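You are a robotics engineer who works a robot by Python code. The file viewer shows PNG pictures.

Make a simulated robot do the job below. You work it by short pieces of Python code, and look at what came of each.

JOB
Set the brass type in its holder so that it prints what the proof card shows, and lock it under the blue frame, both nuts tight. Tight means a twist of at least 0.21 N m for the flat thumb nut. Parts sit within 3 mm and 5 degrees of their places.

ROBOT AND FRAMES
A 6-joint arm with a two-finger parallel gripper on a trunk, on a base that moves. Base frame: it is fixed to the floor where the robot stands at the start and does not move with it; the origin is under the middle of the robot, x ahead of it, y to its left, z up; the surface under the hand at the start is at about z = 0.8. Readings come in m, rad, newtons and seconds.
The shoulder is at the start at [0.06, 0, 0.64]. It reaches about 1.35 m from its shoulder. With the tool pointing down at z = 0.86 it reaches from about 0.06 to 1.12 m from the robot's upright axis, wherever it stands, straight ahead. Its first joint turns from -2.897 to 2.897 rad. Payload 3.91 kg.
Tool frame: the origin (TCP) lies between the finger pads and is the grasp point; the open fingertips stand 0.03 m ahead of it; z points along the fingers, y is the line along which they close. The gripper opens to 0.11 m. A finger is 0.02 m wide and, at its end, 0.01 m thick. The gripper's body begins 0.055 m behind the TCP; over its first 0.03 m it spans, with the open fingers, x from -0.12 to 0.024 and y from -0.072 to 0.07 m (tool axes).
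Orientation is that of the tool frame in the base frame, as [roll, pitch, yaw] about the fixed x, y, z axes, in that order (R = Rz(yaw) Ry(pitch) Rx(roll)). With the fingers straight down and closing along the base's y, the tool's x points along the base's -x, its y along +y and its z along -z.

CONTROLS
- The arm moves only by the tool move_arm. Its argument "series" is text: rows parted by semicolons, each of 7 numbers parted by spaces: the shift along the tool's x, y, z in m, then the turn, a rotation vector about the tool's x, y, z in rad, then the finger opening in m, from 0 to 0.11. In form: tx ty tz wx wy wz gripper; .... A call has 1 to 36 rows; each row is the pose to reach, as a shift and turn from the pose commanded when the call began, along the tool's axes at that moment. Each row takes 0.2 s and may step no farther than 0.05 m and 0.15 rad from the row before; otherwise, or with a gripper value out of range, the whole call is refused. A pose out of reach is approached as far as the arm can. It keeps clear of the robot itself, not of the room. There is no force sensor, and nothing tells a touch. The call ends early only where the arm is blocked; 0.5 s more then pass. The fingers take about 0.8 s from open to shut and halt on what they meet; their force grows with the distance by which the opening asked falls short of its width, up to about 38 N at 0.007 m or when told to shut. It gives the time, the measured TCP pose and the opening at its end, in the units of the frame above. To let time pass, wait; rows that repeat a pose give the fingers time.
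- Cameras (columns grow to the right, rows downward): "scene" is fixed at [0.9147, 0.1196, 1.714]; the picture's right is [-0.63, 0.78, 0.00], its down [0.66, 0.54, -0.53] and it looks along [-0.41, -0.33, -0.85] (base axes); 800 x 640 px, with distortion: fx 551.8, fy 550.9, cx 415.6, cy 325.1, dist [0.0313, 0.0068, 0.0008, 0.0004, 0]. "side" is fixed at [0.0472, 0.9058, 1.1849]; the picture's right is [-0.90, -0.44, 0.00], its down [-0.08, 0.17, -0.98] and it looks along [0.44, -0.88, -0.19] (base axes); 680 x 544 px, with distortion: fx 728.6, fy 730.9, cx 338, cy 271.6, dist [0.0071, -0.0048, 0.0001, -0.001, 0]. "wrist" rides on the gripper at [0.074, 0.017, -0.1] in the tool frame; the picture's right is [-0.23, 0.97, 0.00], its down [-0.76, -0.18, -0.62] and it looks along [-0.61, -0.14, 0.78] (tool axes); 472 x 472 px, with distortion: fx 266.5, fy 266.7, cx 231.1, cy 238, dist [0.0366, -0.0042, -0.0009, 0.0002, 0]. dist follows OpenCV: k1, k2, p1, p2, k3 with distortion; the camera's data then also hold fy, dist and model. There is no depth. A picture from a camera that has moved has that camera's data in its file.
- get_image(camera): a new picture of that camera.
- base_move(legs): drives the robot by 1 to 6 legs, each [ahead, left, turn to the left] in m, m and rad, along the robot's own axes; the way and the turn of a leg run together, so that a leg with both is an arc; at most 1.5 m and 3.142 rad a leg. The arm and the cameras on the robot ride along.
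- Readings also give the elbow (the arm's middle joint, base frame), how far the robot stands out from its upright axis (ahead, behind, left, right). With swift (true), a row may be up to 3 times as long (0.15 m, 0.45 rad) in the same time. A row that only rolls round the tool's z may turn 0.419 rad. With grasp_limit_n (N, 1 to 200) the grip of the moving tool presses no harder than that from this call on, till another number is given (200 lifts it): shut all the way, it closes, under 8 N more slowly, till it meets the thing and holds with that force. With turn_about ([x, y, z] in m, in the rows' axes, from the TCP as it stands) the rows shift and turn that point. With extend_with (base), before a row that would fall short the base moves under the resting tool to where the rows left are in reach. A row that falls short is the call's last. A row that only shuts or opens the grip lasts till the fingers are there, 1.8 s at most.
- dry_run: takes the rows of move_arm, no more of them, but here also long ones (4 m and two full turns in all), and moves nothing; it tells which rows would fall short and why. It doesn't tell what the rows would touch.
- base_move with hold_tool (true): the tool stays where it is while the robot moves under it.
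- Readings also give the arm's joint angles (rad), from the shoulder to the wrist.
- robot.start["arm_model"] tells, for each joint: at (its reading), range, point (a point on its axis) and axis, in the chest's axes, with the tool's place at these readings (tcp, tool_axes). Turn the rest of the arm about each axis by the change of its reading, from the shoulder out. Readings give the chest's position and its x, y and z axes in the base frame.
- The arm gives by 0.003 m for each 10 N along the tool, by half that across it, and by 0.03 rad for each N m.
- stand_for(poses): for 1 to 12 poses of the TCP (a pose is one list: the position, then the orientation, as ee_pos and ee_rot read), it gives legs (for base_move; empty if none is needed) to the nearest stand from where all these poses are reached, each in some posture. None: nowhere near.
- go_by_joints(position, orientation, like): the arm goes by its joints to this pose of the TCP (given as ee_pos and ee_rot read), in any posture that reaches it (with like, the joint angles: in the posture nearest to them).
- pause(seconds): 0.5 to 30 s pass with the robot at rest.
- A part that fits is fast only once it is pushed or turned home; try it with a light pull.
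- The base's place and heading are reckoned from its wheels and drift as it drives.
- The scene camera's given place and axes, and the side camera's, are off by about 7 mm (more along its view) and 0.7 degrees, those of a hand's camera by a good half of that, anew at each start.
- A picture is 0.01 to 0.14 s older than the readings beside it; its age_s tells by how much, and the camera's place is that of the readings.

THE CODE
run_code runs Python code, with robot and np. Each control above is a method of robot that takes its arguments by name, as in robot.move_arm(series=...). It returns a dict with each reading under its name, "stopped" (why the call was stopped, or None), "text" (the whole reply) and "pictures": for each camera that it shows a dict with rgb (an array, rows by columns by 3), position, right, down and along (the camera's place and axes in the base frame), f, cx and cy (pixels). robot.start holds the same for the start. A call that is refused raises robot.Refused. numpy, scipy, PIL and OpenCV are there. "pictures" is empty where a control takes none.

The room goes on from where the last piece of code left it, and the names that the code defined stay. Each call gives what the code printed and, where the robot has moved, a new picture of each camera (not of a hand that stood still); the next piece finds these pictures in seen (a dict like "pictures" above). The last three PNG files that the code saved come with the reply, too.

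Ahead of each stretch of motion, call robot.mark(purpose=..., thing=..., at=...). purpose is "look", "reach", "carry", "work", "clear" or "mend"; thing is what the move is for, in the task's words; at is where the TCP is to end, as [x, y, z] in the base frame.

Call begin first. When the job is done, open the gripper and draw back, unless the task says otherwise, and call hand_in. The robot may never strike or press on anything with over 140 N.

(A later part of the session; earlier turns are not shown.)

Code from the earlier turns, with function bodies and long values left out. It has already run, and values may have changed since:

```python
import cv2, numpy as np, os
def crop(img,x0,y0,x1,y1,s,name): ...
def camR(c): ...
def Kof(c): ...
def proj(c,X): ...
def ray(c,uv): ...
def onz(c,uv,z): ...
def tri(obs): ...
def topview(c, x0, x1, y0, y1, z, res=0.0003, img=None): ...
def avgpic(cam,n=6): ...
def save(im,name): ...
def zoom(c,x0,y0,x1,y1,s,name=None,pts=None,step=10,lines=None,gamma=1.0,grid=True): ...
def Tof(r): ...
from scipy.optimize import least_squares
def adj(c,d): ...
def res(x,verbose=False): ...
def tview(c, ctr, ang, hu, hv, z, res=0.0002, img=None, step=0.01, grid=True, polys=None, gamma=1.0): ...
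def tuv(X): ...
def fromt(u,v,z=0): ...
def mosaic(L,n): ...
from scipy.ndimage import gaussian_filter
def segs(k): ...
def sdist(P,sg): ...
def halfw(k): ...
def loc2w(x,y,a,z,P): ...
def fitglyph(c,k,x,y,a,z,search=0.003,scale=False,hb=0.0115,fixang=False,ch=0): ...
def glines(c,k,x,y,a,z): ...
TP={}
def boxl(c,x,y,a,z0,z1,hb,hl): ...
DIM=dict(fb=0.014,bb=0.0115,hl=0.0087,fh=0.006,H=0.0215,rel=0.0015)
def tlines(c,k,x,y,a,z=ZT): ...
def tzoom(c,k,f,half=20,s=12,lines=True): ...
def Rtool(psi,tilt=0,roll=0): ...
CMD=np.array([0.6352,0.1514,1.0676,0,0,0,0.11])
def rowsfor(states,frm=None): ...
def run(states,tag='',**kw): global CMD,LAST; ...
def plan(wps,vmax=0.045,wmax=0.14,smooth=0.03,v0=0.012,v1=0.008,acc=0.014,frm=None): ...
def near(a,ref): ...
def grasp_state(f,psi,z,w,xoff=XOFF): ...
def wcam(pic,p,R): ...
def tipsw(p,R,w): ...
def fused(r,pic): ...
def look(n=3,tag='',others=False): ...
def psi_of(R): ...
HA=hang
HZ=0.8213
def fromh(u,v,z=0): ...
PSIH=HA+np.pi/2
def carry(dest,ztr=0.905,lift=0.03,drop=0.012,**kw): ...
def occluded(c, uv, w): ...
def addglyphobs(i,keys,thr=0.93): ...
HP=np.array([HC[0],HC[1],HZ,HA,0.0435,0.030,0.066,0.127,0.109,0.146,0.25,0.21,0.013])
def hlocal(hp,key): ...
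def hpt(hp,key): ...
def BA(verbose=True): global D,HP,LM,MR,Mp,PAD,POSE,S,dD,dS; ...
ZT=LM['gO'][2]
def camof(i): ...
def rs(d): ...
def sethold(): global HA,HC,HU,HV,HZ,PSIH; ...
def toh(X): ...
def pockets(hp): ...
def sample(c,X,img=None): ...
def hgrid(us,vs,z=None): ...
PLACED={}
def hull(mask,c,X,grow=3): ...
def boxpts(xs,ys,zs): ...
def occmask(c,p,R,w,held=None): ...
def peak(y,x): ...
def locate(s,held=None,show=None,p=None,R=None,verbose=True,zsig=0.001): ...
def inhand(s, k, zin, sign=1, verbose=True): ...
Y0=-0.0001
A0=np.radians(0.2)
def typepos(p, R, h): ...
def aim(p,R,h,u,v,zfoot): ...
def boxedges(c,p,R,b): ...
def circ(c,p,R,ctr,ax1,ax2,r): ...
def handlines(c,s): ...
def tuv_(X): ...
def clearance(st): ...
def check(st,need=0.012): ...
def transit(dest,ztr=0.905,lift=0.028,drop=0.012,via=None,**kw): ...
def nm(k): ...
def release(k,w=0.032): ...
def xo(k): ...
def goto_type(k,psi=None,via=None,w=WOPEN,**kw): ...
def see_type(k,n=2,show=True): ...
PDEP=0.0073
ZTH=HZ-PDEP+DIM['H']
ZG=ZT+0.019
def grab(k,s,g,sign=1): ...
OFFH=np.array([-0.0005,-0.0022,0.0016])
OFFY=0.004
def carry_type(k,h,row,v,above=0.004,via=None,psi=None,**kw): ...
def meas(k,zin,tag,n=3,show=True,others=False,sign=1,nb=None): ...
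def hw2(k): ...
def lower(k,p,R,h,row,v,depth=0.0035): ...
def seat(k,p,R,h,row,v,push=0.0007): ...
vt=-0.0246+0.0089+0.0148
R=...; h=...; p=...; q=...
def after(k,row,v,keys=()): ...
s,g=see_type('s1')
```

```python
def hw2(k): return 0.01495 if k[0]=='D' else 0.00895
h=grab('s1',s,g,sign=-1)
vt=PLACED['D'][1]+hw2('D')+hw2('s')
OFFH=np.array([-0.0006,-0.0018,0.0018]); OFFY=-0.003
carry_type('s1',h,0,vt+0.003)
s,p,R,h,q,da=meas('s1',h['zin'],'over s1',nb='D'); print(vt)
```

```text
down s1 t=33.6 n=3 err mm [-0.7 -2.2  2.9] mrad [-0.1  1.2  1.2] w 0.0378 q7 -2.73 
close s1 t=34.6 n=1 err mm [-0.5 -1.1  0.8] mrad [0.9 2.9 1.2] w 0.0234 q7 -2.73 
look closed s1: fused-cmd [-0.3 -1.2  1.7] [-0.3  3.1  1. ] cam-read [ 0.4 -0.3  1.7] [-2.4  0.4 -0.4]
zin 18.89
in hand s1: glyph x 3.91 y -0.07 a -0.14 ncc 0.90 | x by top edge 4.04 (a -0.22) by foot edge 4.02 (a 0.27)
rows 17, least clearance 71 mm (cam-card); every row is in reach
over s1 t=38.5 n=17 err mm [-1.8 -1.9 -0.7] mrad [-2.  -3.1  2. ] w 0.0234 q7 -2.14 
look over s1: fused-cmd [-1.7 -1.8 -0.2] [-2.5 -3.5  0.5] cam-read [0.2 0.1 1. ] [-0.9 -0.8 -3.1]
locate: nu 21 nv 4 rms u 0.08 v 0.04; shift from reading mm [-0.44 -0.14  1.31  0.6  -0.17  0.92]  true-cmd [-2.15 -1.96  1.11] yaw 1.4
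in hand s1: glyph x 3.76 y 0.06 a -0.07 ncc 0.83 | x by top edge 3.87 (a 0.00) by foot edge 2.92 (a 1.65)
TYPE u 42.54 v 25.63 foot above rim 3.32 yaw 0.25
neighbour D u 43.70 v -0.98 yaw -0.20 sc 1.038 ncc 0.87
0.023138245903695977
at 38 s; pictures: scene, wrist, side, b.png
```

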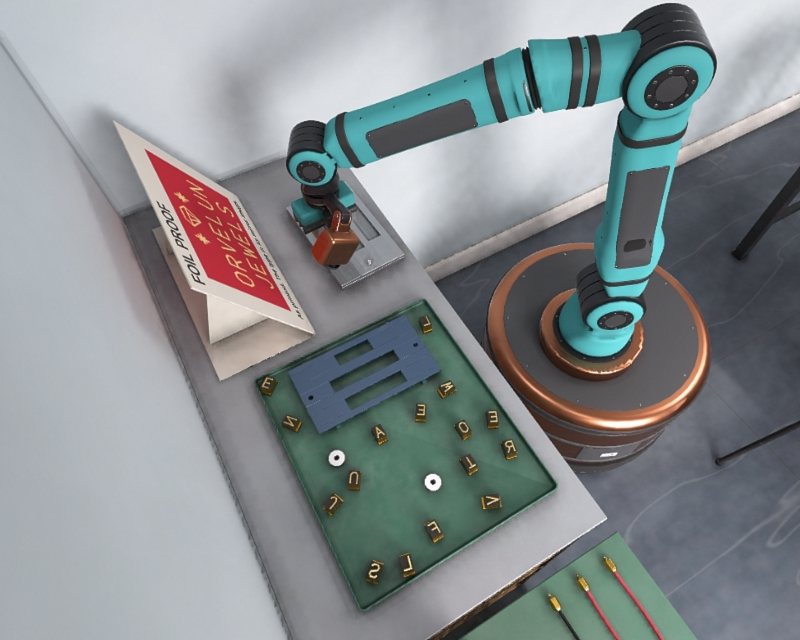

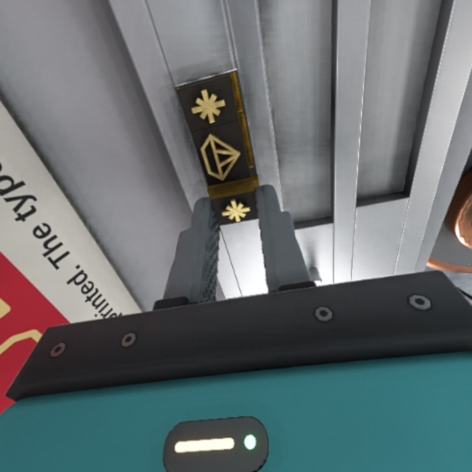

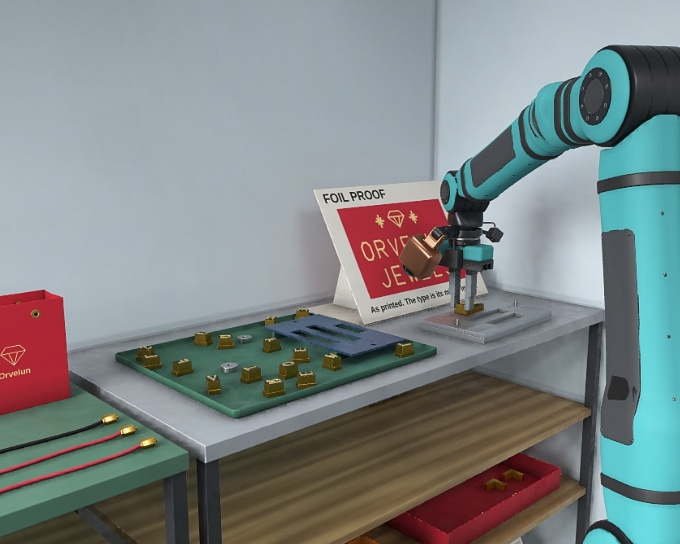

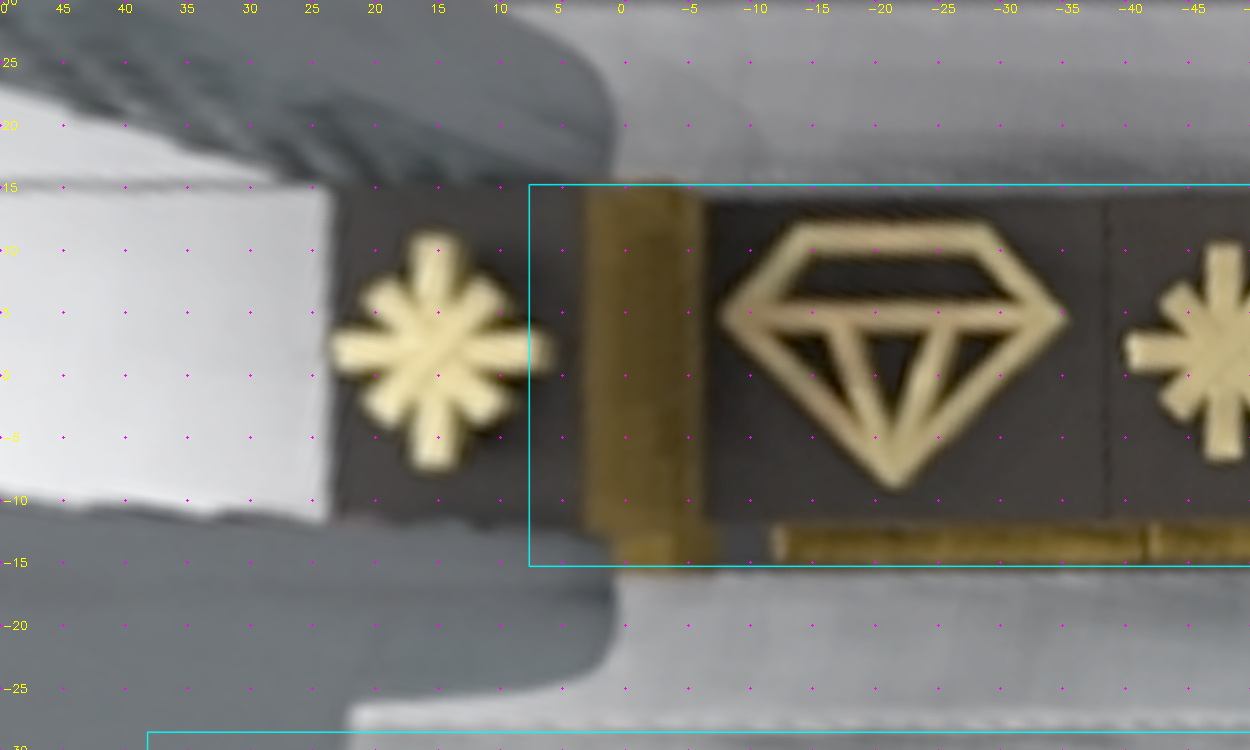

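```python
def fitglyph(c,k,x,y,a,z,search=0.003,scale=False,hb=0.011,fixang=False):
    sg=segs(k); hw=halfw(k)-0.0005
    cor=proj(c,loc2w(x,y,a,z,np.array([[sb*(0.014+search),sl*(hw+0.003+search)] for sb in(-1,1) for sl in(-1,1)])))
    H_,W_=c['rgb'].shape[:2]
    x0,y0=np.maximum(np.floor(cor.min(0)).astype(int)-2,0); x1,y1=np.minimum(np.ceil(cor.max(0)).astype(int)+3,[W_,H_])
    if x1-x0<5 or y1-y0<5: return None
    ss=2 if (x1-x0)<50 else 1
    gx=(np.arange((x1-x0)*ss)+0.5)/ss-0.5+x0; gy=(np.arange((y1-y0)*ss)+0.5)/ss-0.5+y0
    XX,YY=np.meshgrid(gx,gy); uv=np.c_[XX.ravel(),YY.ravel()]; Pw=onz(c,uv,z)[:,:2]; Pb=onz(c,uv,z-DIM['rel'])[:,:2]
    rgb=c['rgb'][y0:y1,x0:x1].astype(float); I=(rgb[:,:,0]+rgb[:,:,1])/2
    sh=XX.shape; pix=np.linalg.norm(Pw[1]-Pw[0])
    def down(m): return m.reshape(sh[0]//ss,ss,sh[1]//ss,ss).mean((1,3))
    def local(p,P=Pw):
        cc,s=np.cos(p[2]),np.sin(p[2]); q=P-p[:2]
        return np.c_[q@[cc,s],q@[-s,cc]]
    def model(p,sc=1,w=0.0024,sig=0.7):
        d=sdist(local(p)/sc,sg)*sc
        return down(gaussian_filter(np.clip((w/2-d)/pix+0.5,0,1).reshape(sh),sig*ss))
    def region(p):
        L=local(p,Pb); return down(((abs(L[:,0])<hb)&(abs(L[:,1])<hw)).reshape(sh).astype(float))>0.6
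    def ncc(p):
        m=region(p)
        if m.sum()<20: return -1
        return np.corrcoef(model(p)[m],I[m])[0,1]
    p=np.array([x,y,a],float)
    if search>0:
        st=np.arange(-search,search+1e-9,0.001)
        best=max(((ncc(p+[dx,dy,0]),dx,dy) for dx in st for dy in st)); p=p+[best[1],best[2],0]
    q=np.array([0,0,0,1,2.4,0.7])
    for it in range(2):
        m=region(p+q[:3]*[1e-3,1e-3,0.05])
        def rs(q):
            M=model(p+q[:3]*[1e-3,1e-3,0.05],q[3],q[4]*1e-3,abs(q[5]))[m]
            A=np.c_[np.ones(len(M)),M]; co=np.linalg.lstsq(A,I[m],rcond=None)[0]
            return np.r_[(A@co-I[m])/10,(q[3]-1)*(0.1 if scale else 1000),(q[4]-2.4)*3,(q[5]-0.7)*5,q[2]*(1000 if fixang else 0)]
        q=least_squares(rs,q,x_scale=[1,1,1,.1,1,1],jac=lambda q:np.array([(rs(q+e)-rs(q-e))/0.04/s for e,s in zip(np.diag([.02,.02,.02,.002,.02,.02]),[1,1,1,.1,1,1])]).T,max_nfev=15).x
    p=p+q[:3]*[1e-3,1e-3,0.05]
    return dict(x=p[0],y=p[1],a=p[2],z=z,sc=q[3],w=q[4],sig=q[5],ncc=ncc(p))
h=inhand(s,'s1',h['zin'])
vt=s['nb'][1]+hw2('D')+hw2('s')
n=aim(p,R,h,HP[4],vt-0.0001,HZ+0.001); run([n],'rim s1')
s,p,R,h,q,da=meas('s1',h['zin'],'rim s1',nb='D'); vt=s['nb'][1]+hw2('D')+hw2('s'); print(vt)
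if abs(q[0]-HP[4])<0.0005 and q[1]-vt<0.0007:
    n=aim(p,R,h,HP[4],min(q[1],vt+0.0002),HZ-0.0012); n2=n.copy(); n2[2]-=0.0025
    run([n,n2],'in s1')
    s,p,R,h,q,da=meas('s1',h['zin'],'in s1',nb='D')
```

```text
in hand s1: glyph x 3.78 y 0.05 a -0.06 ncc 0.98 | x by top edge 3.87 (a 0.01) by foot edge 2.91 (a 1.61)
rim s1 t=39.4 n=1 err mm [-1.7 -0.6  0.1] mrad [-2.1 -3.1 -3.6] w 0.0234 q7 -2.14 
look rim s1: fused-cmd [-2.  -0.7  0.5] [-1.4 -2.5 -4.5] cam-read [-0.7 -0.2  0.7] [ 1.3  1.2 -2. ]
locate: nu 22 nv 5 rms u 0.09 v 0.05; shift from reading mm [ 0.23 -0.97  1.09  0.77  0.36  1.53]  true-cmd [-1.78 -1.69  1.59] yaw -3.0
in hand s1: glyph x 3.78 y 0.05 a -0.04 ncc 0.98 | x by top edge 3.90 (a -0.47) by foot edge nan (a nan)
TYPE u 43.96 v 23.21 foot above rim 1.47 yaw -0.25
neighbour D u 43.70 v -1.09 yaw 0.07 sc 1.038 ncc 0.88
0.022807642917944706
in s1 t=40.2 n=2 err mm [-0.8 -1.1  1.6] mrad [ 2.7 -1.5  1. ] w 0.0234 q7 -2.15 
look in s1: fused-cmd [-0.8 -0.3  1.5] [ 1.5 -0.4  0.2] cam-read [-0.   1.6 -0.3] [-2.3  2.1 -1.6]
locate: nu 18 nv 4 rms u 0.10 v 0.04; shift from reading mm [-0.5  -1.41  0.59  0.55 -0.02  1.67]  true-cmd [-1.27 -1.71  2.04] yaw 1.9
in hand s1: glyph x 3.77 y 0.05 a -0.04 ncc 0.98 | x by top edge 3.89 (a -0.18) by foot edge nan (a nan)
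TYPE u 44.22 v 23.23 foot above rim -3.25 yaw 0.28
neighbour D u 43.71 v -0.99 yaw -0.19 sc 1.035 ncc 0.89
at 40 s; pictures: scene, wrist, side, b.png
```

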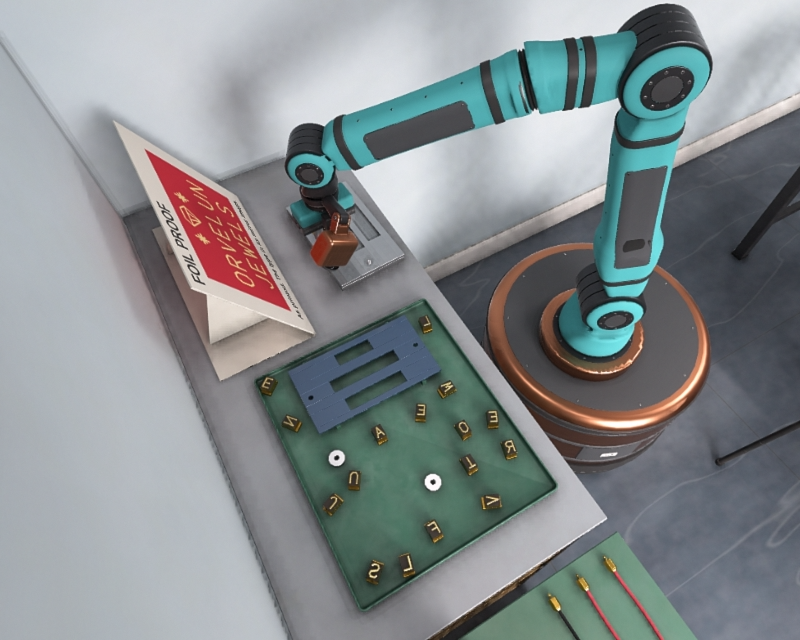

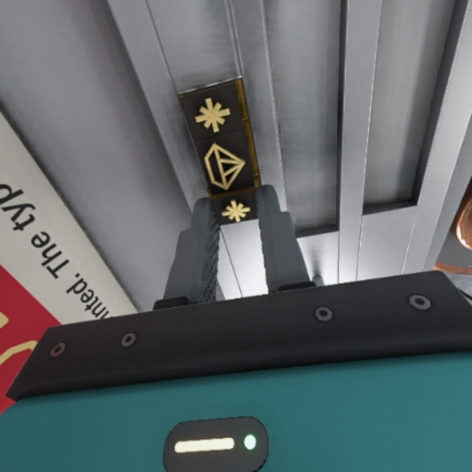

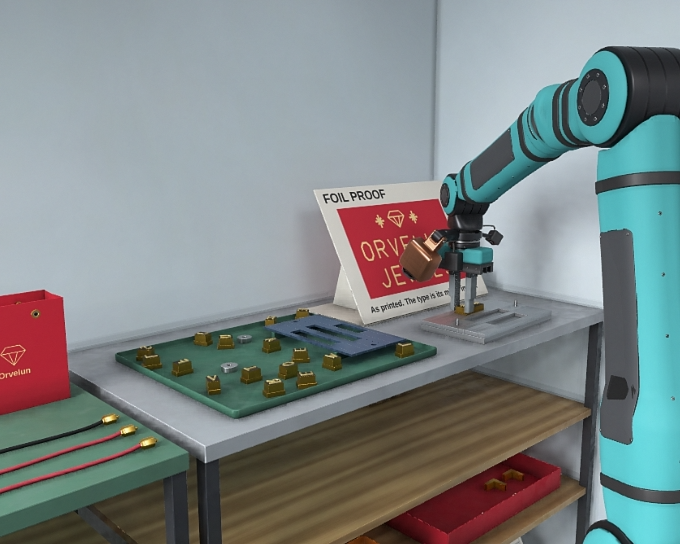

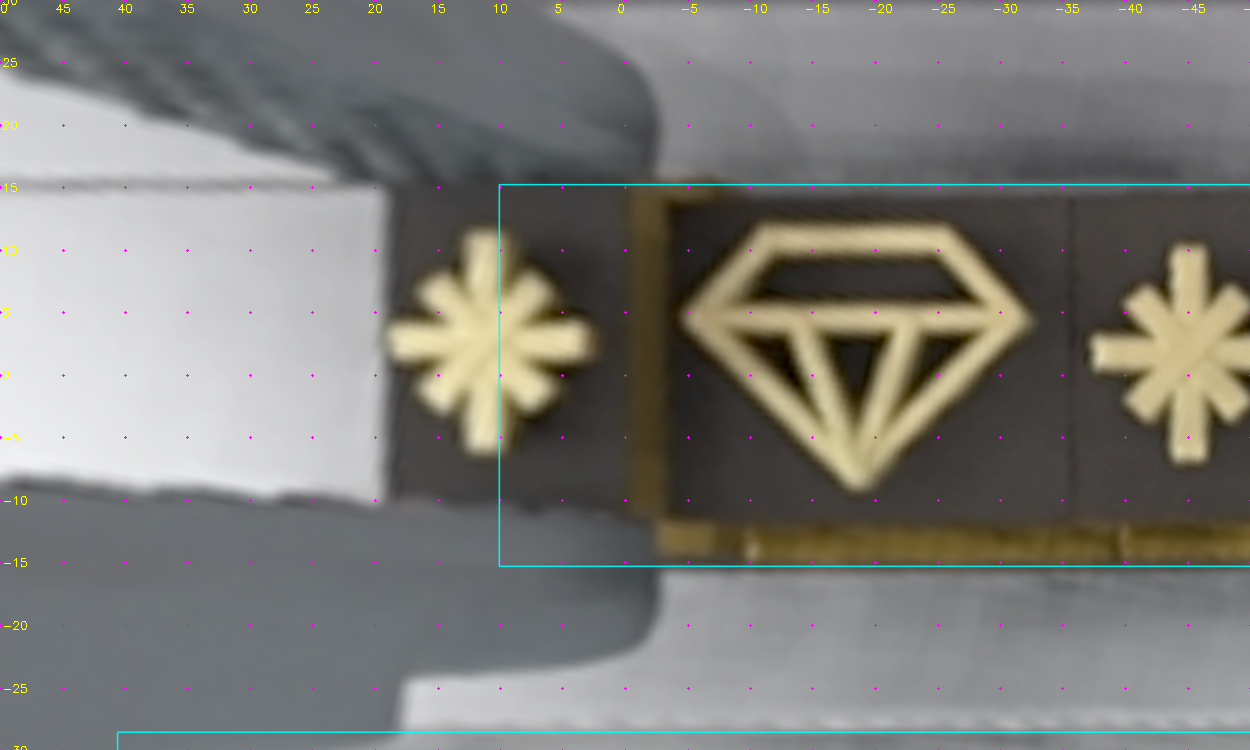

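```python
def seat(k,p,R,h,row,v,push=0.0007):
    n=aim(p,R,h,(1-row)*HP[4]-0.0001,v-push,HZ-0.0058); n[3]=CMD[3]+(n[3]-CMD[3])*0.5; n2=n.copy(); n2[2]-=0.0019
    run([n,n2],'seat '+k)
seat('s1',p,R,h,0,q[1],0.0)
s,p,R,h,q,da=meas('s1',h['zin'],'seat s1',n=2,show=False)
assert q[2]-HZ<-0.0058
release('s1'); after('s1',0,q[1],['D','s2'])
OFFT=np.array([-0.001,-0.0007,0.002])
goto_type('O')
s,g=see_type('O')
```

```text
seat s1 t=40.7 n=2 err mm [-0.5 -0.   2.6] mrad [ 2.1 -3.4  3.5] w 0.0234 q7 -2.15 
look seat s1: fused-cmd [-0.7  0.5  2.9] [ 2.2 -2.8  3.5] cam-read [-0.5  1.   0.6] [0.4 1.1 0. ]
locate: nu 18 nv 4 rms u 0.08 v 0.06; shift from reading mm [-0.58 -1.47  0.68  0.47  0.44  0.66]  true-cmd [-1.27 -1.    3.55] yaw 4.1
in hand s1: glyph x 3.77 y 0.04 a -0.01 ncc 0.98 | x by top edge 3.70 (a -0.00) by foot edge nan (a nan)
TYPE u 43.55 v 23.97 foot above rim -6.19 yaw 0.27
open s1 t=41.3 n=1 err mm [-1.5 -0.5 -0.7] mrad [3.3 0.6 3.5] w 0.0323 q7 -2.14 
look open s1: fused-cmd [-1.4 -0.  -0.4] [2.5 1.  2.6] cam-read [0.1 1.  0.8] [-1.7  0.7 -1.7]
locate: nu 19 nv 4 rms u 0.07 v 0.06; shift from reading mm [ 0.48 -1.08  2.41  0.48  0.13  1.33]  true-cmd [-0.93 -1.12  2.04] yaw 4.0
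 placed s1 u 43.59 v 24.63 yaw 0.03 sc 0.990 ncc 0.98
 placed D u 43.68 v -0.85 yaw -0.03 sc 1.040 ncc 0.87
 placed s2 u 43.78 v -24.88 yaw 0.11 sc 0.987 ncc 0.98
rows 16, least clearance 90 mm (cop-card); every row is in reach
hover O t=45.8 n=16 err mm [-0.1 -1.2  0.1] mrad [ 2.   3.5 -3.6] w 0.0378 q7 0.29 
look hover O: fused-cmd [ 0.2 -0.6  0.5] [ 1.5  3.7 -4.8] cam-read [0.6 1.1 0.7] [-0.9  0.4 -2.3]
O seen off by mm -0.48 -0.27 deg 1.02 sc 0.995 ncc 0.97
at 46 s; pictures: scene, wrist, side, c.png, a.png
```

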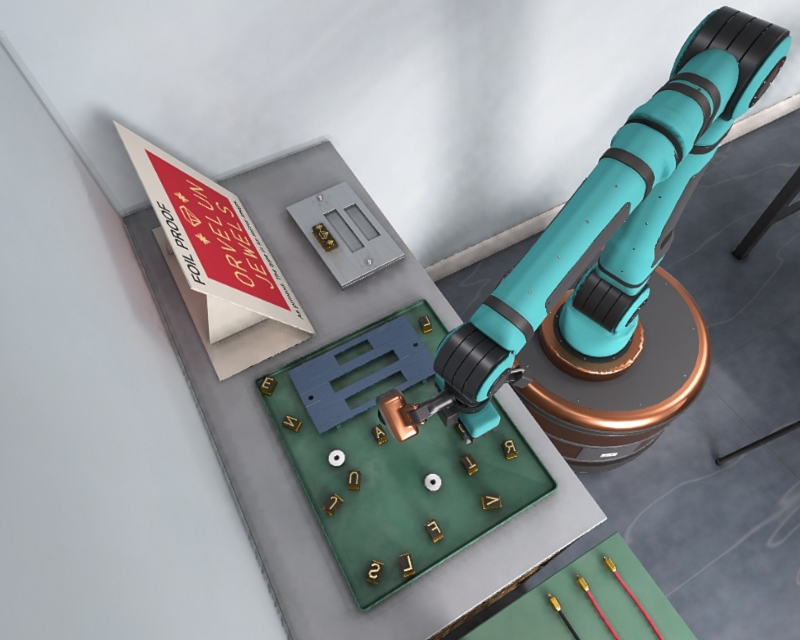

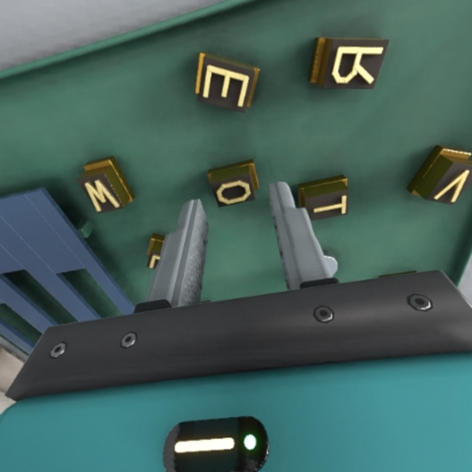

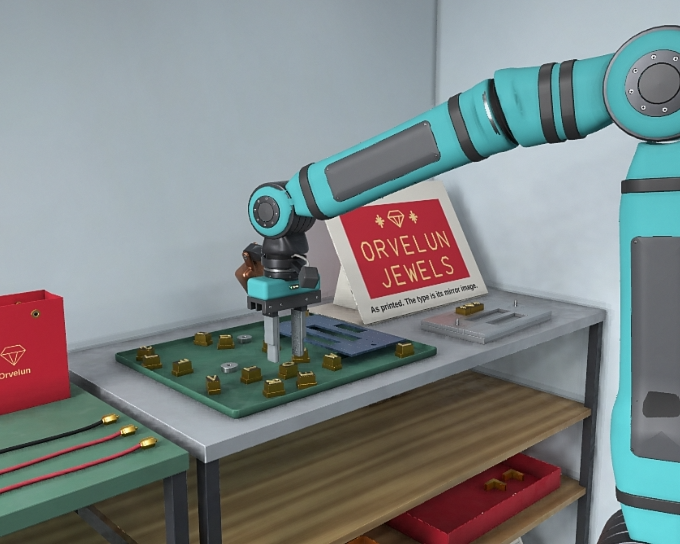

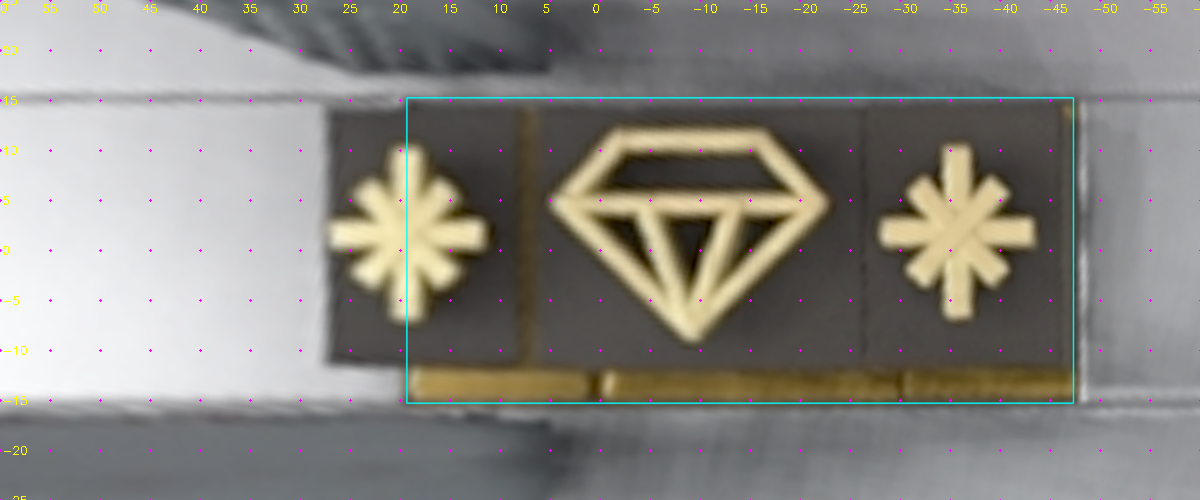

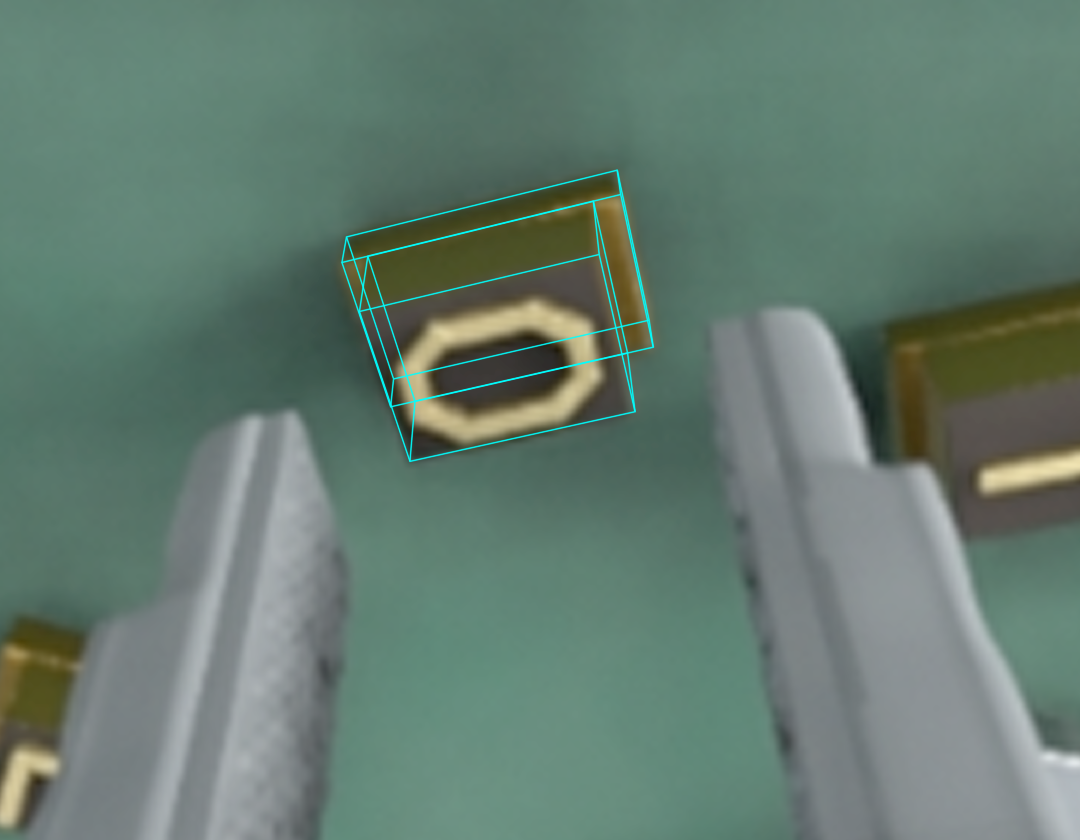

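```python
OFFH=np.array([-0.001,-0.0018,0.0017]); OFFY=0.0
def vtarget(k,row,nb,s=None):
    if nb is None: return -HP[6+row]/2-0.0002+hw2(k)
    vn=s['nb'][1] if (s is not None and 'nb' in s) else PLACED[nb][1]
    return vn+hw2(nb)+hw2(k)
def put(k,h,row,nb,via=None):
    global s,p,R,q,da
    carry_type(k,h,row,vtarget(k,row,nb)+0.0035,via=via)
    s,p,R,h,q,da=meas(k,h['zin'],'over '+k,nb=nb); x0=h['x']; vt=vtarget(k,row,nb,s)
    assert abs(q[0]-(1-row)*HP[4])<0.003 and abs(da)<0.03 and 0.001<q[2]-HZ<0.008
    lower(k,p,R,h,row,vt+0.0015)
    s,p,R,h,q,da=meas(k,h['zin'],'in '+k,nb=nb,n=2); vt=vtarget(k,row,nb,s)
    assert q[2]-HZ<-0.0021 and abs(h['x']-x0)<0.0004, 'not in'
    seat(k,p,R,h,row,vt,0.0009)
    s,p,R,h,q,da=meas(k,h['zin'],'seat '+k,nb=nb,n=2); vt=vtarget(k,row,nb,s); print('gap to neighbour %.2f'%((q[1]-vt)*1e3))
    assert q[2]-HZ<-0.0055
    return h
h=grab('O',s,g); h=put('O',h,1,None)
```

```text
down O t=47.0 n=3 err mm [ 0.4 -2.2  1.9] mrad [1.2 8.1 0.8] w 0.0378 q7 0.27 
close O t=47.9 n=1 err mm [-1.7 -0.9  0.9] mrad [0.4 3.  0.8] w 0.0236 q7 0.27 
look closed O: fused-cmd [-1.5 -0.8  0.2] [1.  2.1 0.2] cam-read [ 0.4  0.2 -1.3] [ 1.1 -1.8 -1.4]
zin 18.87
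in hand O: glyph x 2.61 y 0.02 a -0.60 ncc 0.91 | x by top edge 2.40 (a -0.93) by foot edge 2.44 (a -0.29)
rows 17, least clearance 98 mm (cop-card); every row is in reach
over O t=51.9 n=17 err mm [-1.6 -1.8 -1.1] mrad [ 2.7 -1.5 -2. ] w 0.0231 q7 -2.28 
look over O: fused-cmd [-1.6 -1.2 -0.8] [ 3.  -2.2 -1.3] cam-read [0.1 1.2 0.6] [ 0.6 -1.4  1.2]
locate: nu 33 nv 3 rms u 0.07 v 0.01; shift from reading mm [ 0.99 -0.95  0.84 -0.09 -0.56 -2.29]  true-cmd [-0.58 -2.16  0.08] yaw -3.6
in hand O: glyph x 2.12 y 0.04 a -0.24 ncc 0.97 | x by top edge 2.21 (a -0.44) by foot edge 2.13 (a -0.31)
TYPE u 0.58 v -51.20 foot above rim 2.38 yaw -0.21
in O t=52.8 n=3 err mm [-1.4 -2.3  0.6] mrad [ 2.1 -3.4  0.4] w 0.0231 q7 -2.29 
look in O: fused-cmd [-1.1 -2.1  0.3] [ 3.2 -3.  -0.9] cam-read [ 0.8  0.5 -0.7] [ 2.2  0.7 -2.7]
locate: nu 32 nv 3 rms u 0.07 v 0.01; shift from reading mm [ 0.21 -0.54  1.08  0.02 -0.59 -1.34]  true-cmd [-0.85 -2.59  1.33] yaw -2.3
in hand O: glyph x 2.12 y 0.03 a -0.26 ncc 0.97 | x by top edge 2.18 (a -0.57) by foot edge 2.00 (a 0.16)
TYPE u -0.09 v -54.08 foot above rim -2.25 yaw 0.08
seat O t=53.4 n=2 err mm [-0.7 -1.6  1. ] mrad [ 4.  -4.   1.1] w 0.0231 q7 -2.29 
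look seat O: fused-cmd [-0.3 -1.3  1.5] [ 4.3 -3.1  0.5] cam-read [0.8 0.5 1. ] [ 0.7  1.8 -1.2]
locate: nu 33 nv 3 rms u 0.07 v 0.02; shift from reading mm [-0.3  -0.77  1.37 -0.38 -0.69 -2.03]  true-cmd [-0.63 -2.09  2.82] yaw -1.6
in hand O: glyph x 2.11 y 0.03 a -0.03 ncc 0.97 | x by top edge 2.19 (a -0.47) by foot edge nan (a nan)
TYPE u -0.04 v -55.43 foot above rim -6.21 yaw 0.08
gap to neighbour -0.32
at 53 s; pictures: scene, wrist, side, b.png
```

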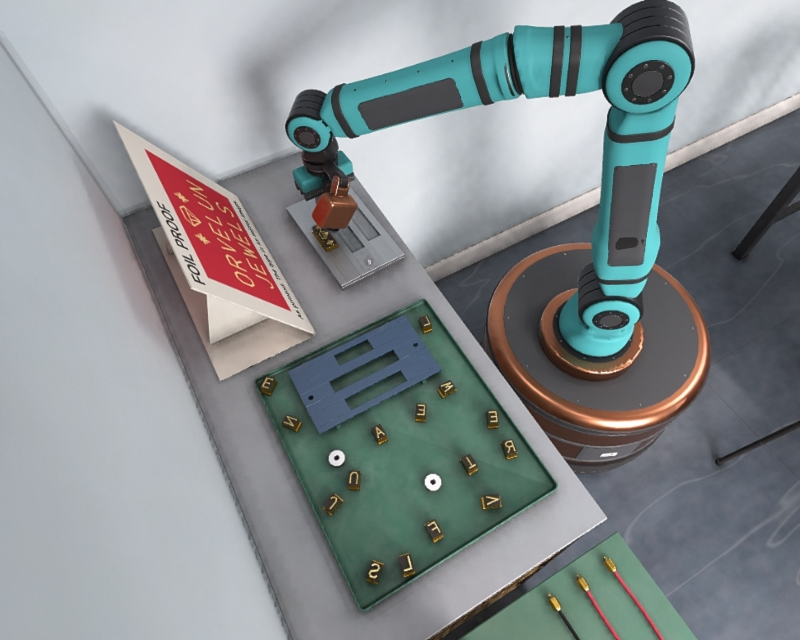

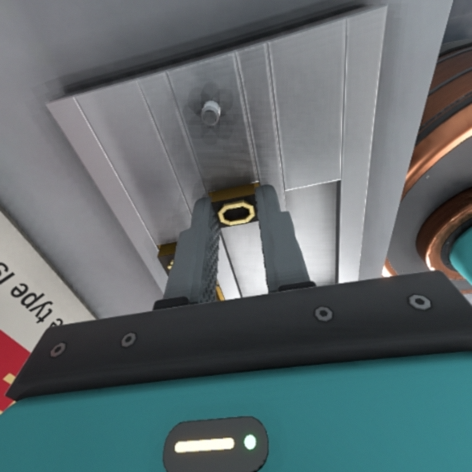

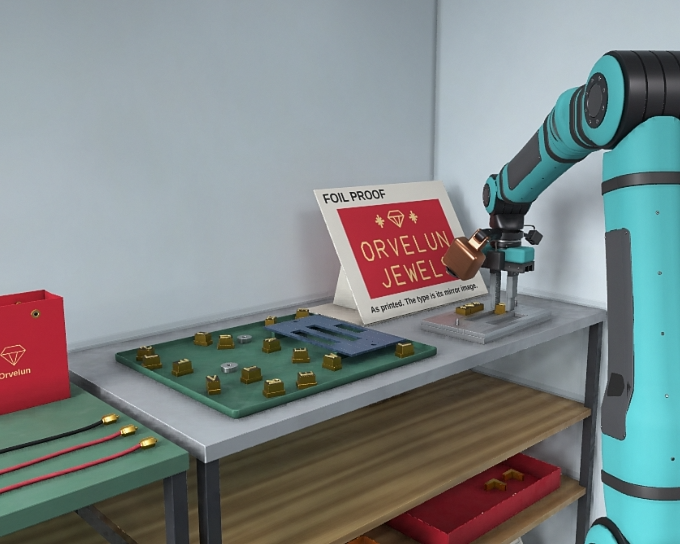

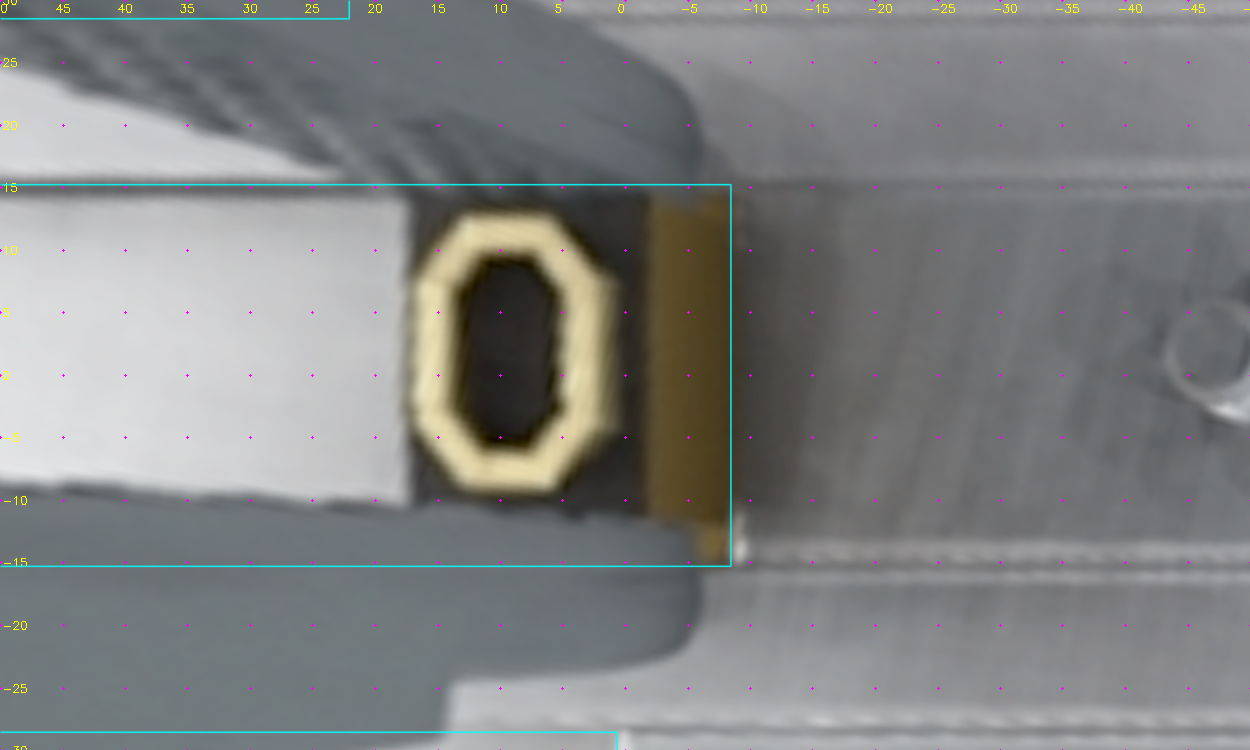

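```python
XOFF=0.0042
def xo(k): return 0.0 if k[0]=='D' else XOFF
release('O'); after('O',1,q[1])
goto_type('R'); s,g=see_type('R'); assert g['ncc']>0.85
h=grab('R',s,g); assert h['x']>0.0018
h=put('R',h,1,'O')
```

```text
open O t=54.7 n=1 err mm [-0.8 -0.7  0.2] mrad [0.4 4.7 2.1] w 0.0323 q7 -2.29 
look open O: fused-cmd [-1.  -0.8  0.1] [0.4 4.8 0.4] cam-read [-0.4 -0.2 -0.2] [-0.1  0.3 -3.4]
locate: nu 32 nv 3 rms u 0.07 v 0.02; shift from reading mm [ 0.29 -0.62  1.79 -0.25 -0.42 -1.97]  true-cmd [-0.76 -1.38  1.87] yaw -1.6
 placed O u -0.05 v -54.77 yaw -0.60 sc 0.997 ncc 0.98
rows 18, least clearance 109 mm (cop-card); every row is in reach
hover R t=59.3 n=18 err mm [0.3 1.2 3.5] mrad [-3.  -1.5 -1.5] w 0.0373 q7 0.70 
look hover R: fused-cmd [0.  1.  3.1] [-3.4 -1.9 -1. ] cam-read [-0.6 -0.4 -0.8] [-0.8 -0.8  1.1]
R seen off by mm -0.13 -0.41 deg 0.44 sc 1.004 ncc 0.96
down R t=60.4 n=3 err mm [0.2 0.3 0.5] mrad [-3.5  1.2  0.8] w 0.0373 q7 0.69 
close R t=61.3 n=1 err mm [-0.1  0.1  0.9] mrad [-5.1  2.4  0.8] w 0.0234 q7 0.69 
look closed R: fused-cmd [-0.7 -0.5  1.3] [-4.7  2.6  0.2] cam-read [-1.2 -1.3  0.7] [ 0.8  0.4 -1.1]
zin 18.08
in hand R: glyph x 5.39 y -0.16 a 0.04 ncc 0.94 | x by top edge 5.13 (a -0.61) by foot edge 5.46 (a -0.29)
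rows 18, least clearance 113 mm (cop-card); every row is in reach
over R t=66.0 n=18 err mm [-0.1 -0.2  1.3] mrad [-3.9  0.8  0. ] w 0.0234 q7 -2.25 
look over R: fused-cmd [-0.4  0.2  1.9] [-2.9  0.6 -0.9] cam-read [-0.5  0.7  1.2] [ 2.1 -0.5 -1.9]
locate: nu 33 nv 4 rms u 0.07 v 0.07; shift from reading mm [ 0.42 -0.64  0.42 -2.46 -0.35 -3.45]  true-cmd [ 0.01 -0.46  2.33] yaw -4.3
in hand R: glyph x 4.65 y -0.24 a 0.86 ncc 0.98 | x by top edge 4.86 (a -0.09) by foot edge 5.12 (a 0.05)
TYPE u 0.59 v -31.25 foot above rim 4.65 yaw -0.25
neighbour O u -0.15 v -55.07 yaw -0.25 sc 0.998 ncc 0.97
in R t=67.0 n=3 err mm [-0.3 -0.4  1.2] mrad [-2.1  0.   2.7] w 0.0234 q7 -2.26 
look in R: fused-cmd [-0.4 -0.3  1.1] [-2.  -0.3  1.2] cam-read [-0.1  0.2 -0.2] [ 0.1 -0.7 -3. ]
locate: nu 33 nv 3 rms u 0.06 v 0.01; shift from reading mm [ 0.32 -0.38  1.15 -0.14 -0.32 -1.26]  true-cmd [-0.07 -0.71  2.23] yaw -0.1
in hand R: glyph x 4.64 y -0.26 a 0.83 ncc 0.98 | x by top edge 4.91 (a -0.20) by foot edge nan (a nan)
TYPE u 0.04 v -35.79 foot above rim -3.61 yaw 0.24
neighbour O u -0.14 v -54.98 yaw -0.48 sc 0.996 ncc 0.94
seat R t=67.7 n=2 err mm [-0.3 -0.1  1.4] mrad [ 4.6 -2.1  2.8] w 0.0234 q7 -2.27 
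look seat R: fused-cmd [-0.4  0.6  1.5] [ 5.2 -1.9  2.5] cam-read [-0.1  1.3  0.3] [ 1.3  0.4 -0.6]
locate: nu 33 nv 3 rms u 0.07 v 0.01; shift from reading mm [ 0.82 -0.31  0.96 -0.23 -0.39 -2.2 ]  true-cmd [0.41 0.25 2.5 ] yaw 0.3
in hand R: glyph x 4.61 y -0.26 a 0.75 ncc 0.98 | x by top edge nan (a nan) by foot edge nan (a nan)
TYPE u 0.03 v -36.61 foot above rim -7.46 yaw 0.15
neighbour O u -0.10 v -54.96 yaw 0.09 sc 0.998 ncc 0.98
gap to neighbour 0.46
at 68 s; pictures: scene, wrist, side, c.png, a.png, b.png
```

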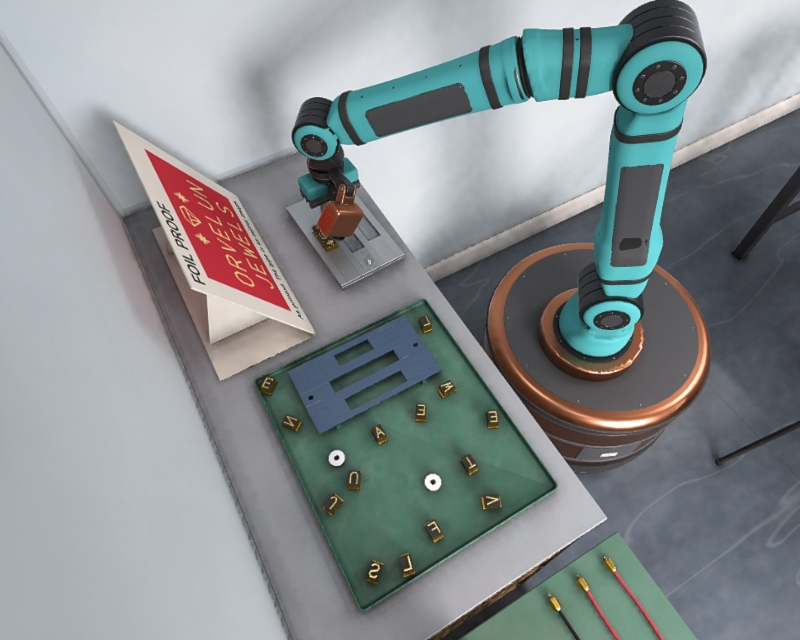

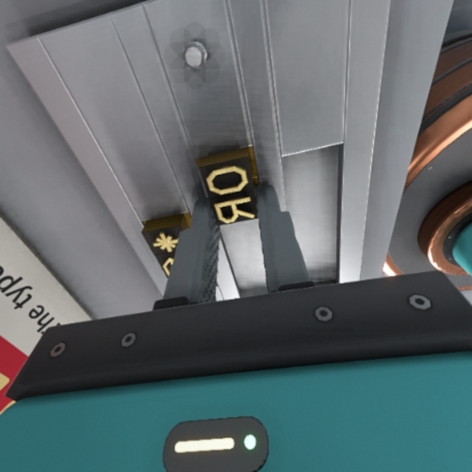

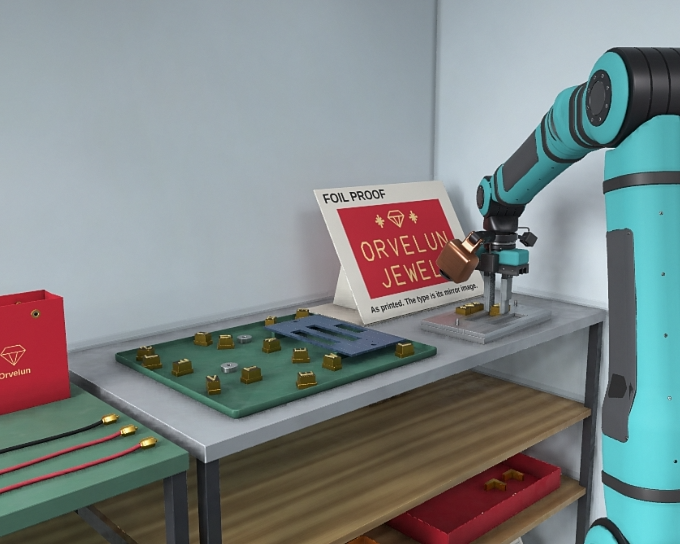

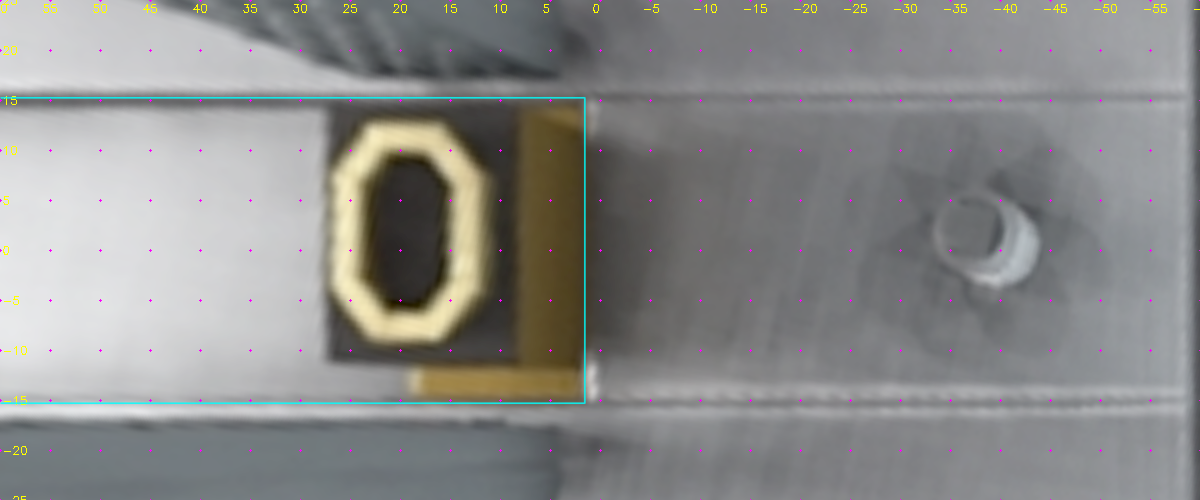

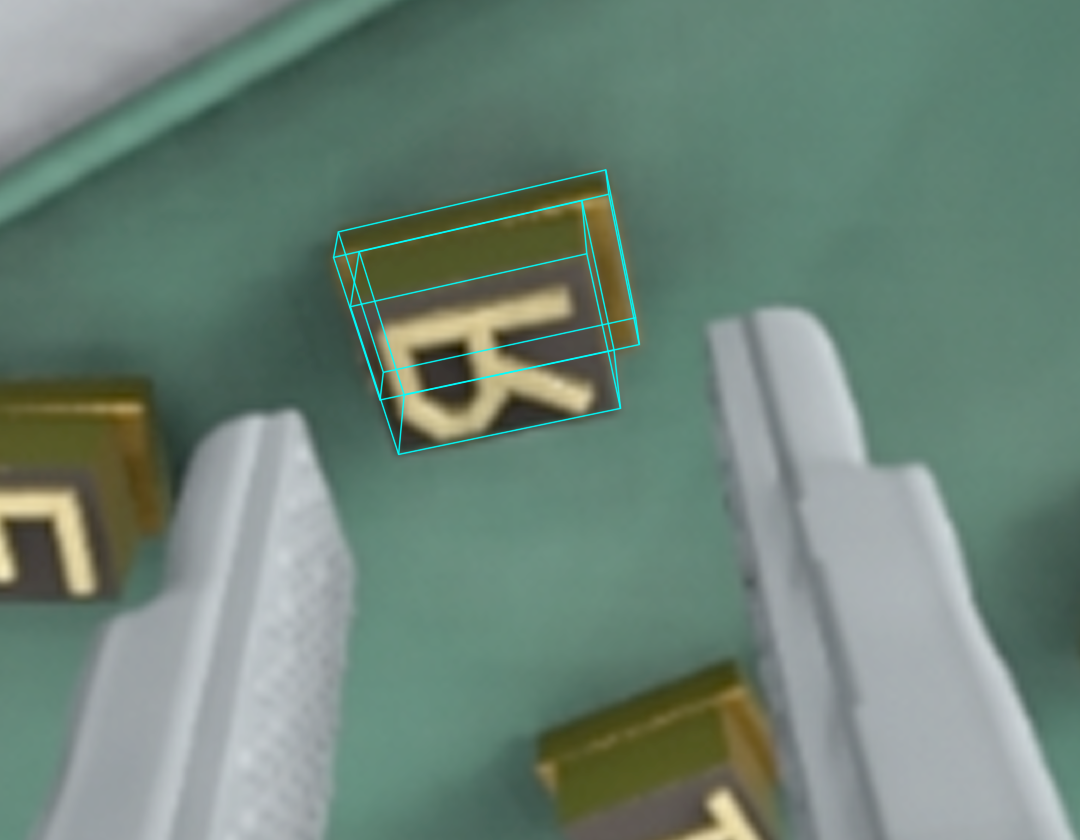

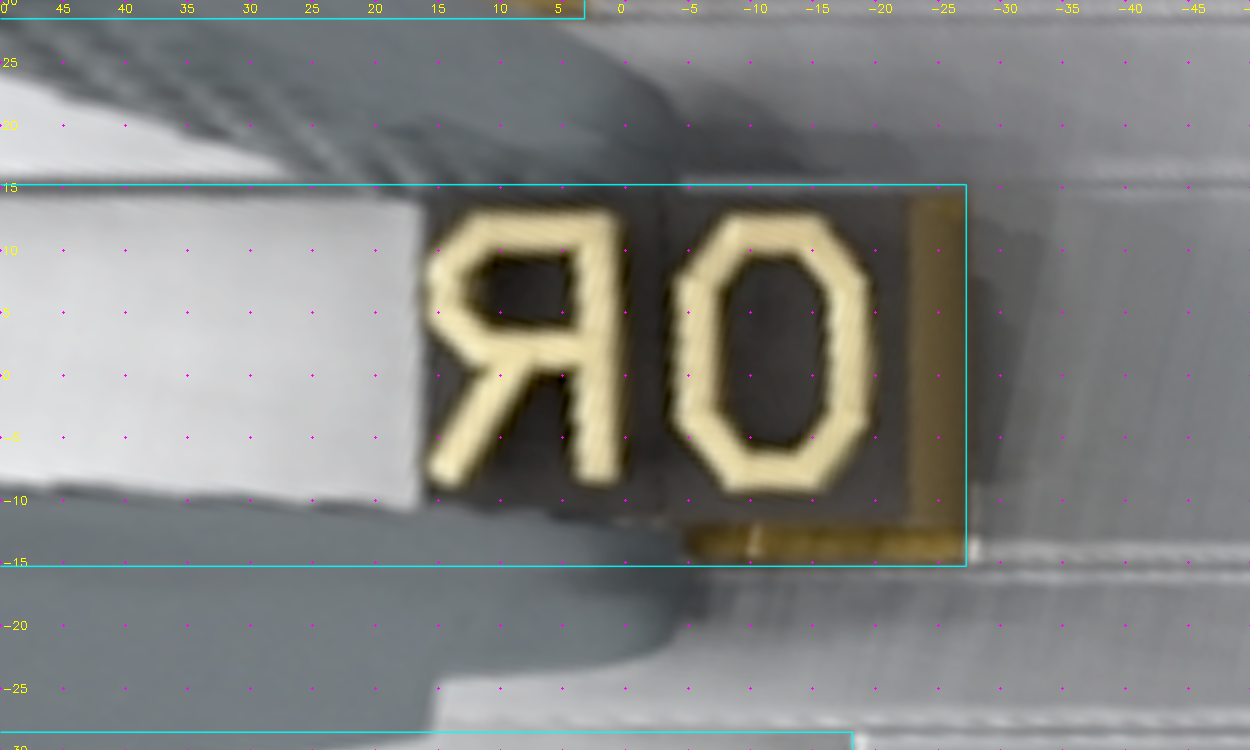

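```python
import io,contextlib
def cycle(prev,prow,k,row,nb,keys=(),psi=None,sign=1,via=None):
    global s,g,h
    release(prev); after(prev,prow,q[1],keys)
    goto_type(k,psi=psi,via=via); s,g=see_type(k); assert g['ncc']>0.85
    h=grab(k,s,g,sign); assert h['x']>0.0018 or nb is None
    h=put(k,h,row,nb)
OFFH=np.array([-0.0005,-0.0012,0.0017])
cycle('R',1,'V',1,'R',['O'])
```

```text
open R t=68.4 n=1 err mm [-0.8 -0.7  1.4] mrad [0.8 2.5 3.8] w 0.0324 q7 -2.27 
look open R: fused-cmd [-0.9 -0.9  0.8] [0.8 3.  2.7] cam-read [-0.1 -0.4 -1.2] [ 0.   1.2 -2.2]
locate: nu 34 nv 3 rms u 0.07 v 0.02; shift from reading mm [ 0.32 -0.91  1.08 -0.23 -0.41 -1.62]  true-cmd [-0.58 -1.81  1.85] yaw 1.1
 placed R u 0.04 v -36.82 yaw 0.38 sc 1.002 ncc 0.98
 placed O u -0.09 v -54.93 yaw -0.03 sc 0.994 ncc 0.98
rows 19, least clearance 125 mm (cop-card); every row is in reach
hover V t=73.5 n=19 err mm [0.2 0.  0.6] mrad [-2.5  0.3 -4.2] w 0.037 q7 -0.66 
look hover V: fused-cmd [ 0.  -0.4  0.8] [-3.1  1.2 -4.5] cam-read [-0.4 -0.9  0.3] [-1.2  1.7 -0.7]
V seen off by mm -0.34 -0.88 deg 0.3 sc 0.982 ncc 0.99
down V t=74.5 n=3 err mm [-0.5  0.4  1.1] mrad [-1.7  2.5 -1.9] w 0.037 q7 -0.67 
close V t=75.4 n=1 err mm [-0.4  0.3  1.5] mrad [ 0.3 -1.1 -2.9] w 0.0232 q7 -0.68 
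look closed V: fused-cmd [-0.2  0.3  1.4] [ 0.8 -1.  -4.9] cam-read [ 0.5 -0.  -0.2] [ 0.9  0.2 -4.1]
zin 19.31
in hand V: glyph x 2.71 y -0.24 a -0.63 ncc 0.98 | x by top edge 2.92 (a -0.21) by foot edge 2.78 (a -0.57)
rows 19, least clearance 130 mm (cop-card); every row is in reach
over V t=80.3 n=19 err mm [ 0.3 -0.7  2.6] mrad [ 0.5  1.5 -1. ] w 0.0232 q7 -2.23 
look over V: fused-cmd [-0.1 -1.   1.8] [ 0.5  0.4 -1.5] cam-read [-0.8 -0.6 -1.5] [-0.  -2.2 -1.1]
locate: nu 26 nv 5 rms u 0.10 v 0.09; shift from reading mm [ 0.11 -0.46  0.23 -1.87  0.21 -1.9 ]  true-cmd [ 0.01 -1.46  2.06] yaw -3.4
in hand V: glyph x 2.61 y -0.07 a -0.57 ncc 0.98 | x by top edge 2.75 (a -0.30) by foot edge 2.84 (a -0.49)
TYPE u 0.55 v -15.47 foot above rim 4.36 yaw -0.20
neighbour R u -0.14 v -37.03 yaw 0.21 sc 0.995 ncc 0.97
in V t=81.3 n=3 err mm [ 0.1 -1.2  1.4] mrad [-0.5  1.8  1.6] w 0.0232 q7 -2.24 
look in V: fused-cmd [ 0.  -1.4  1.5] [1.  1.2 2.1] cam-read [-0.2 -0.4  0.3] [ 2.9 -1.3  0.9]
locate: nu 29 nv 4 rms u 0.06 v 0.05; shift from reading mm [-0.14 -0.67  0.37 -1.08  0.04 -3.16]  true-cmd [-0.13 -2.08  1.9 ] yaw -1.1
in hand V: glyph x 2.61 y -0.08 a -0.51 ncc 0.98 | x by top edge 2.77 (a -0.29) by foot edge nan (a nan)
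TYPE u 0.04 v -18.23 foot above rim -3.66 yaw 0.13
neighbour R u -0.02 v -37.04 yaw 0.31 sc 0.995 ncc 0.95
seat V t=81.9 n=2 err mm [-0.3 -0.6  1.1] mrad [-0.5  1.8  2.8] w 0.0232 q7 -2.24 
look seat V: fused-cmd [-0.2 -0.6  1.8] [-0.3  1.3  2.5] cam-read [0.2 0.1 1.4] [ 0.3 -1.  -0.5]
locate: nu 29 nv 4 rms u 0.06 v 0.03; shift from reading mm [ 0.47 -0.79  1.1  -0.54 -0.04 -2.7 ]  true-cmd [ 0.25 -1.37  2.88] yaw -0.2
in hand V: glyph x 2.61 y -0.10 a -0.41 ncc 0.98 | x by top edge nan (a nan) by foot edge nan (a nan)
TYPE u 0.04 v -19.27 foot above rim -6.72 yaw 0.12
neighbour R u -0.00 v -36.97 yaw 0.35 sc 1.002 ncc 0.98
gap to neighbour -0.20
at 82 s; pictures: scene, wrist, side, c.png, a.png, b.png
```

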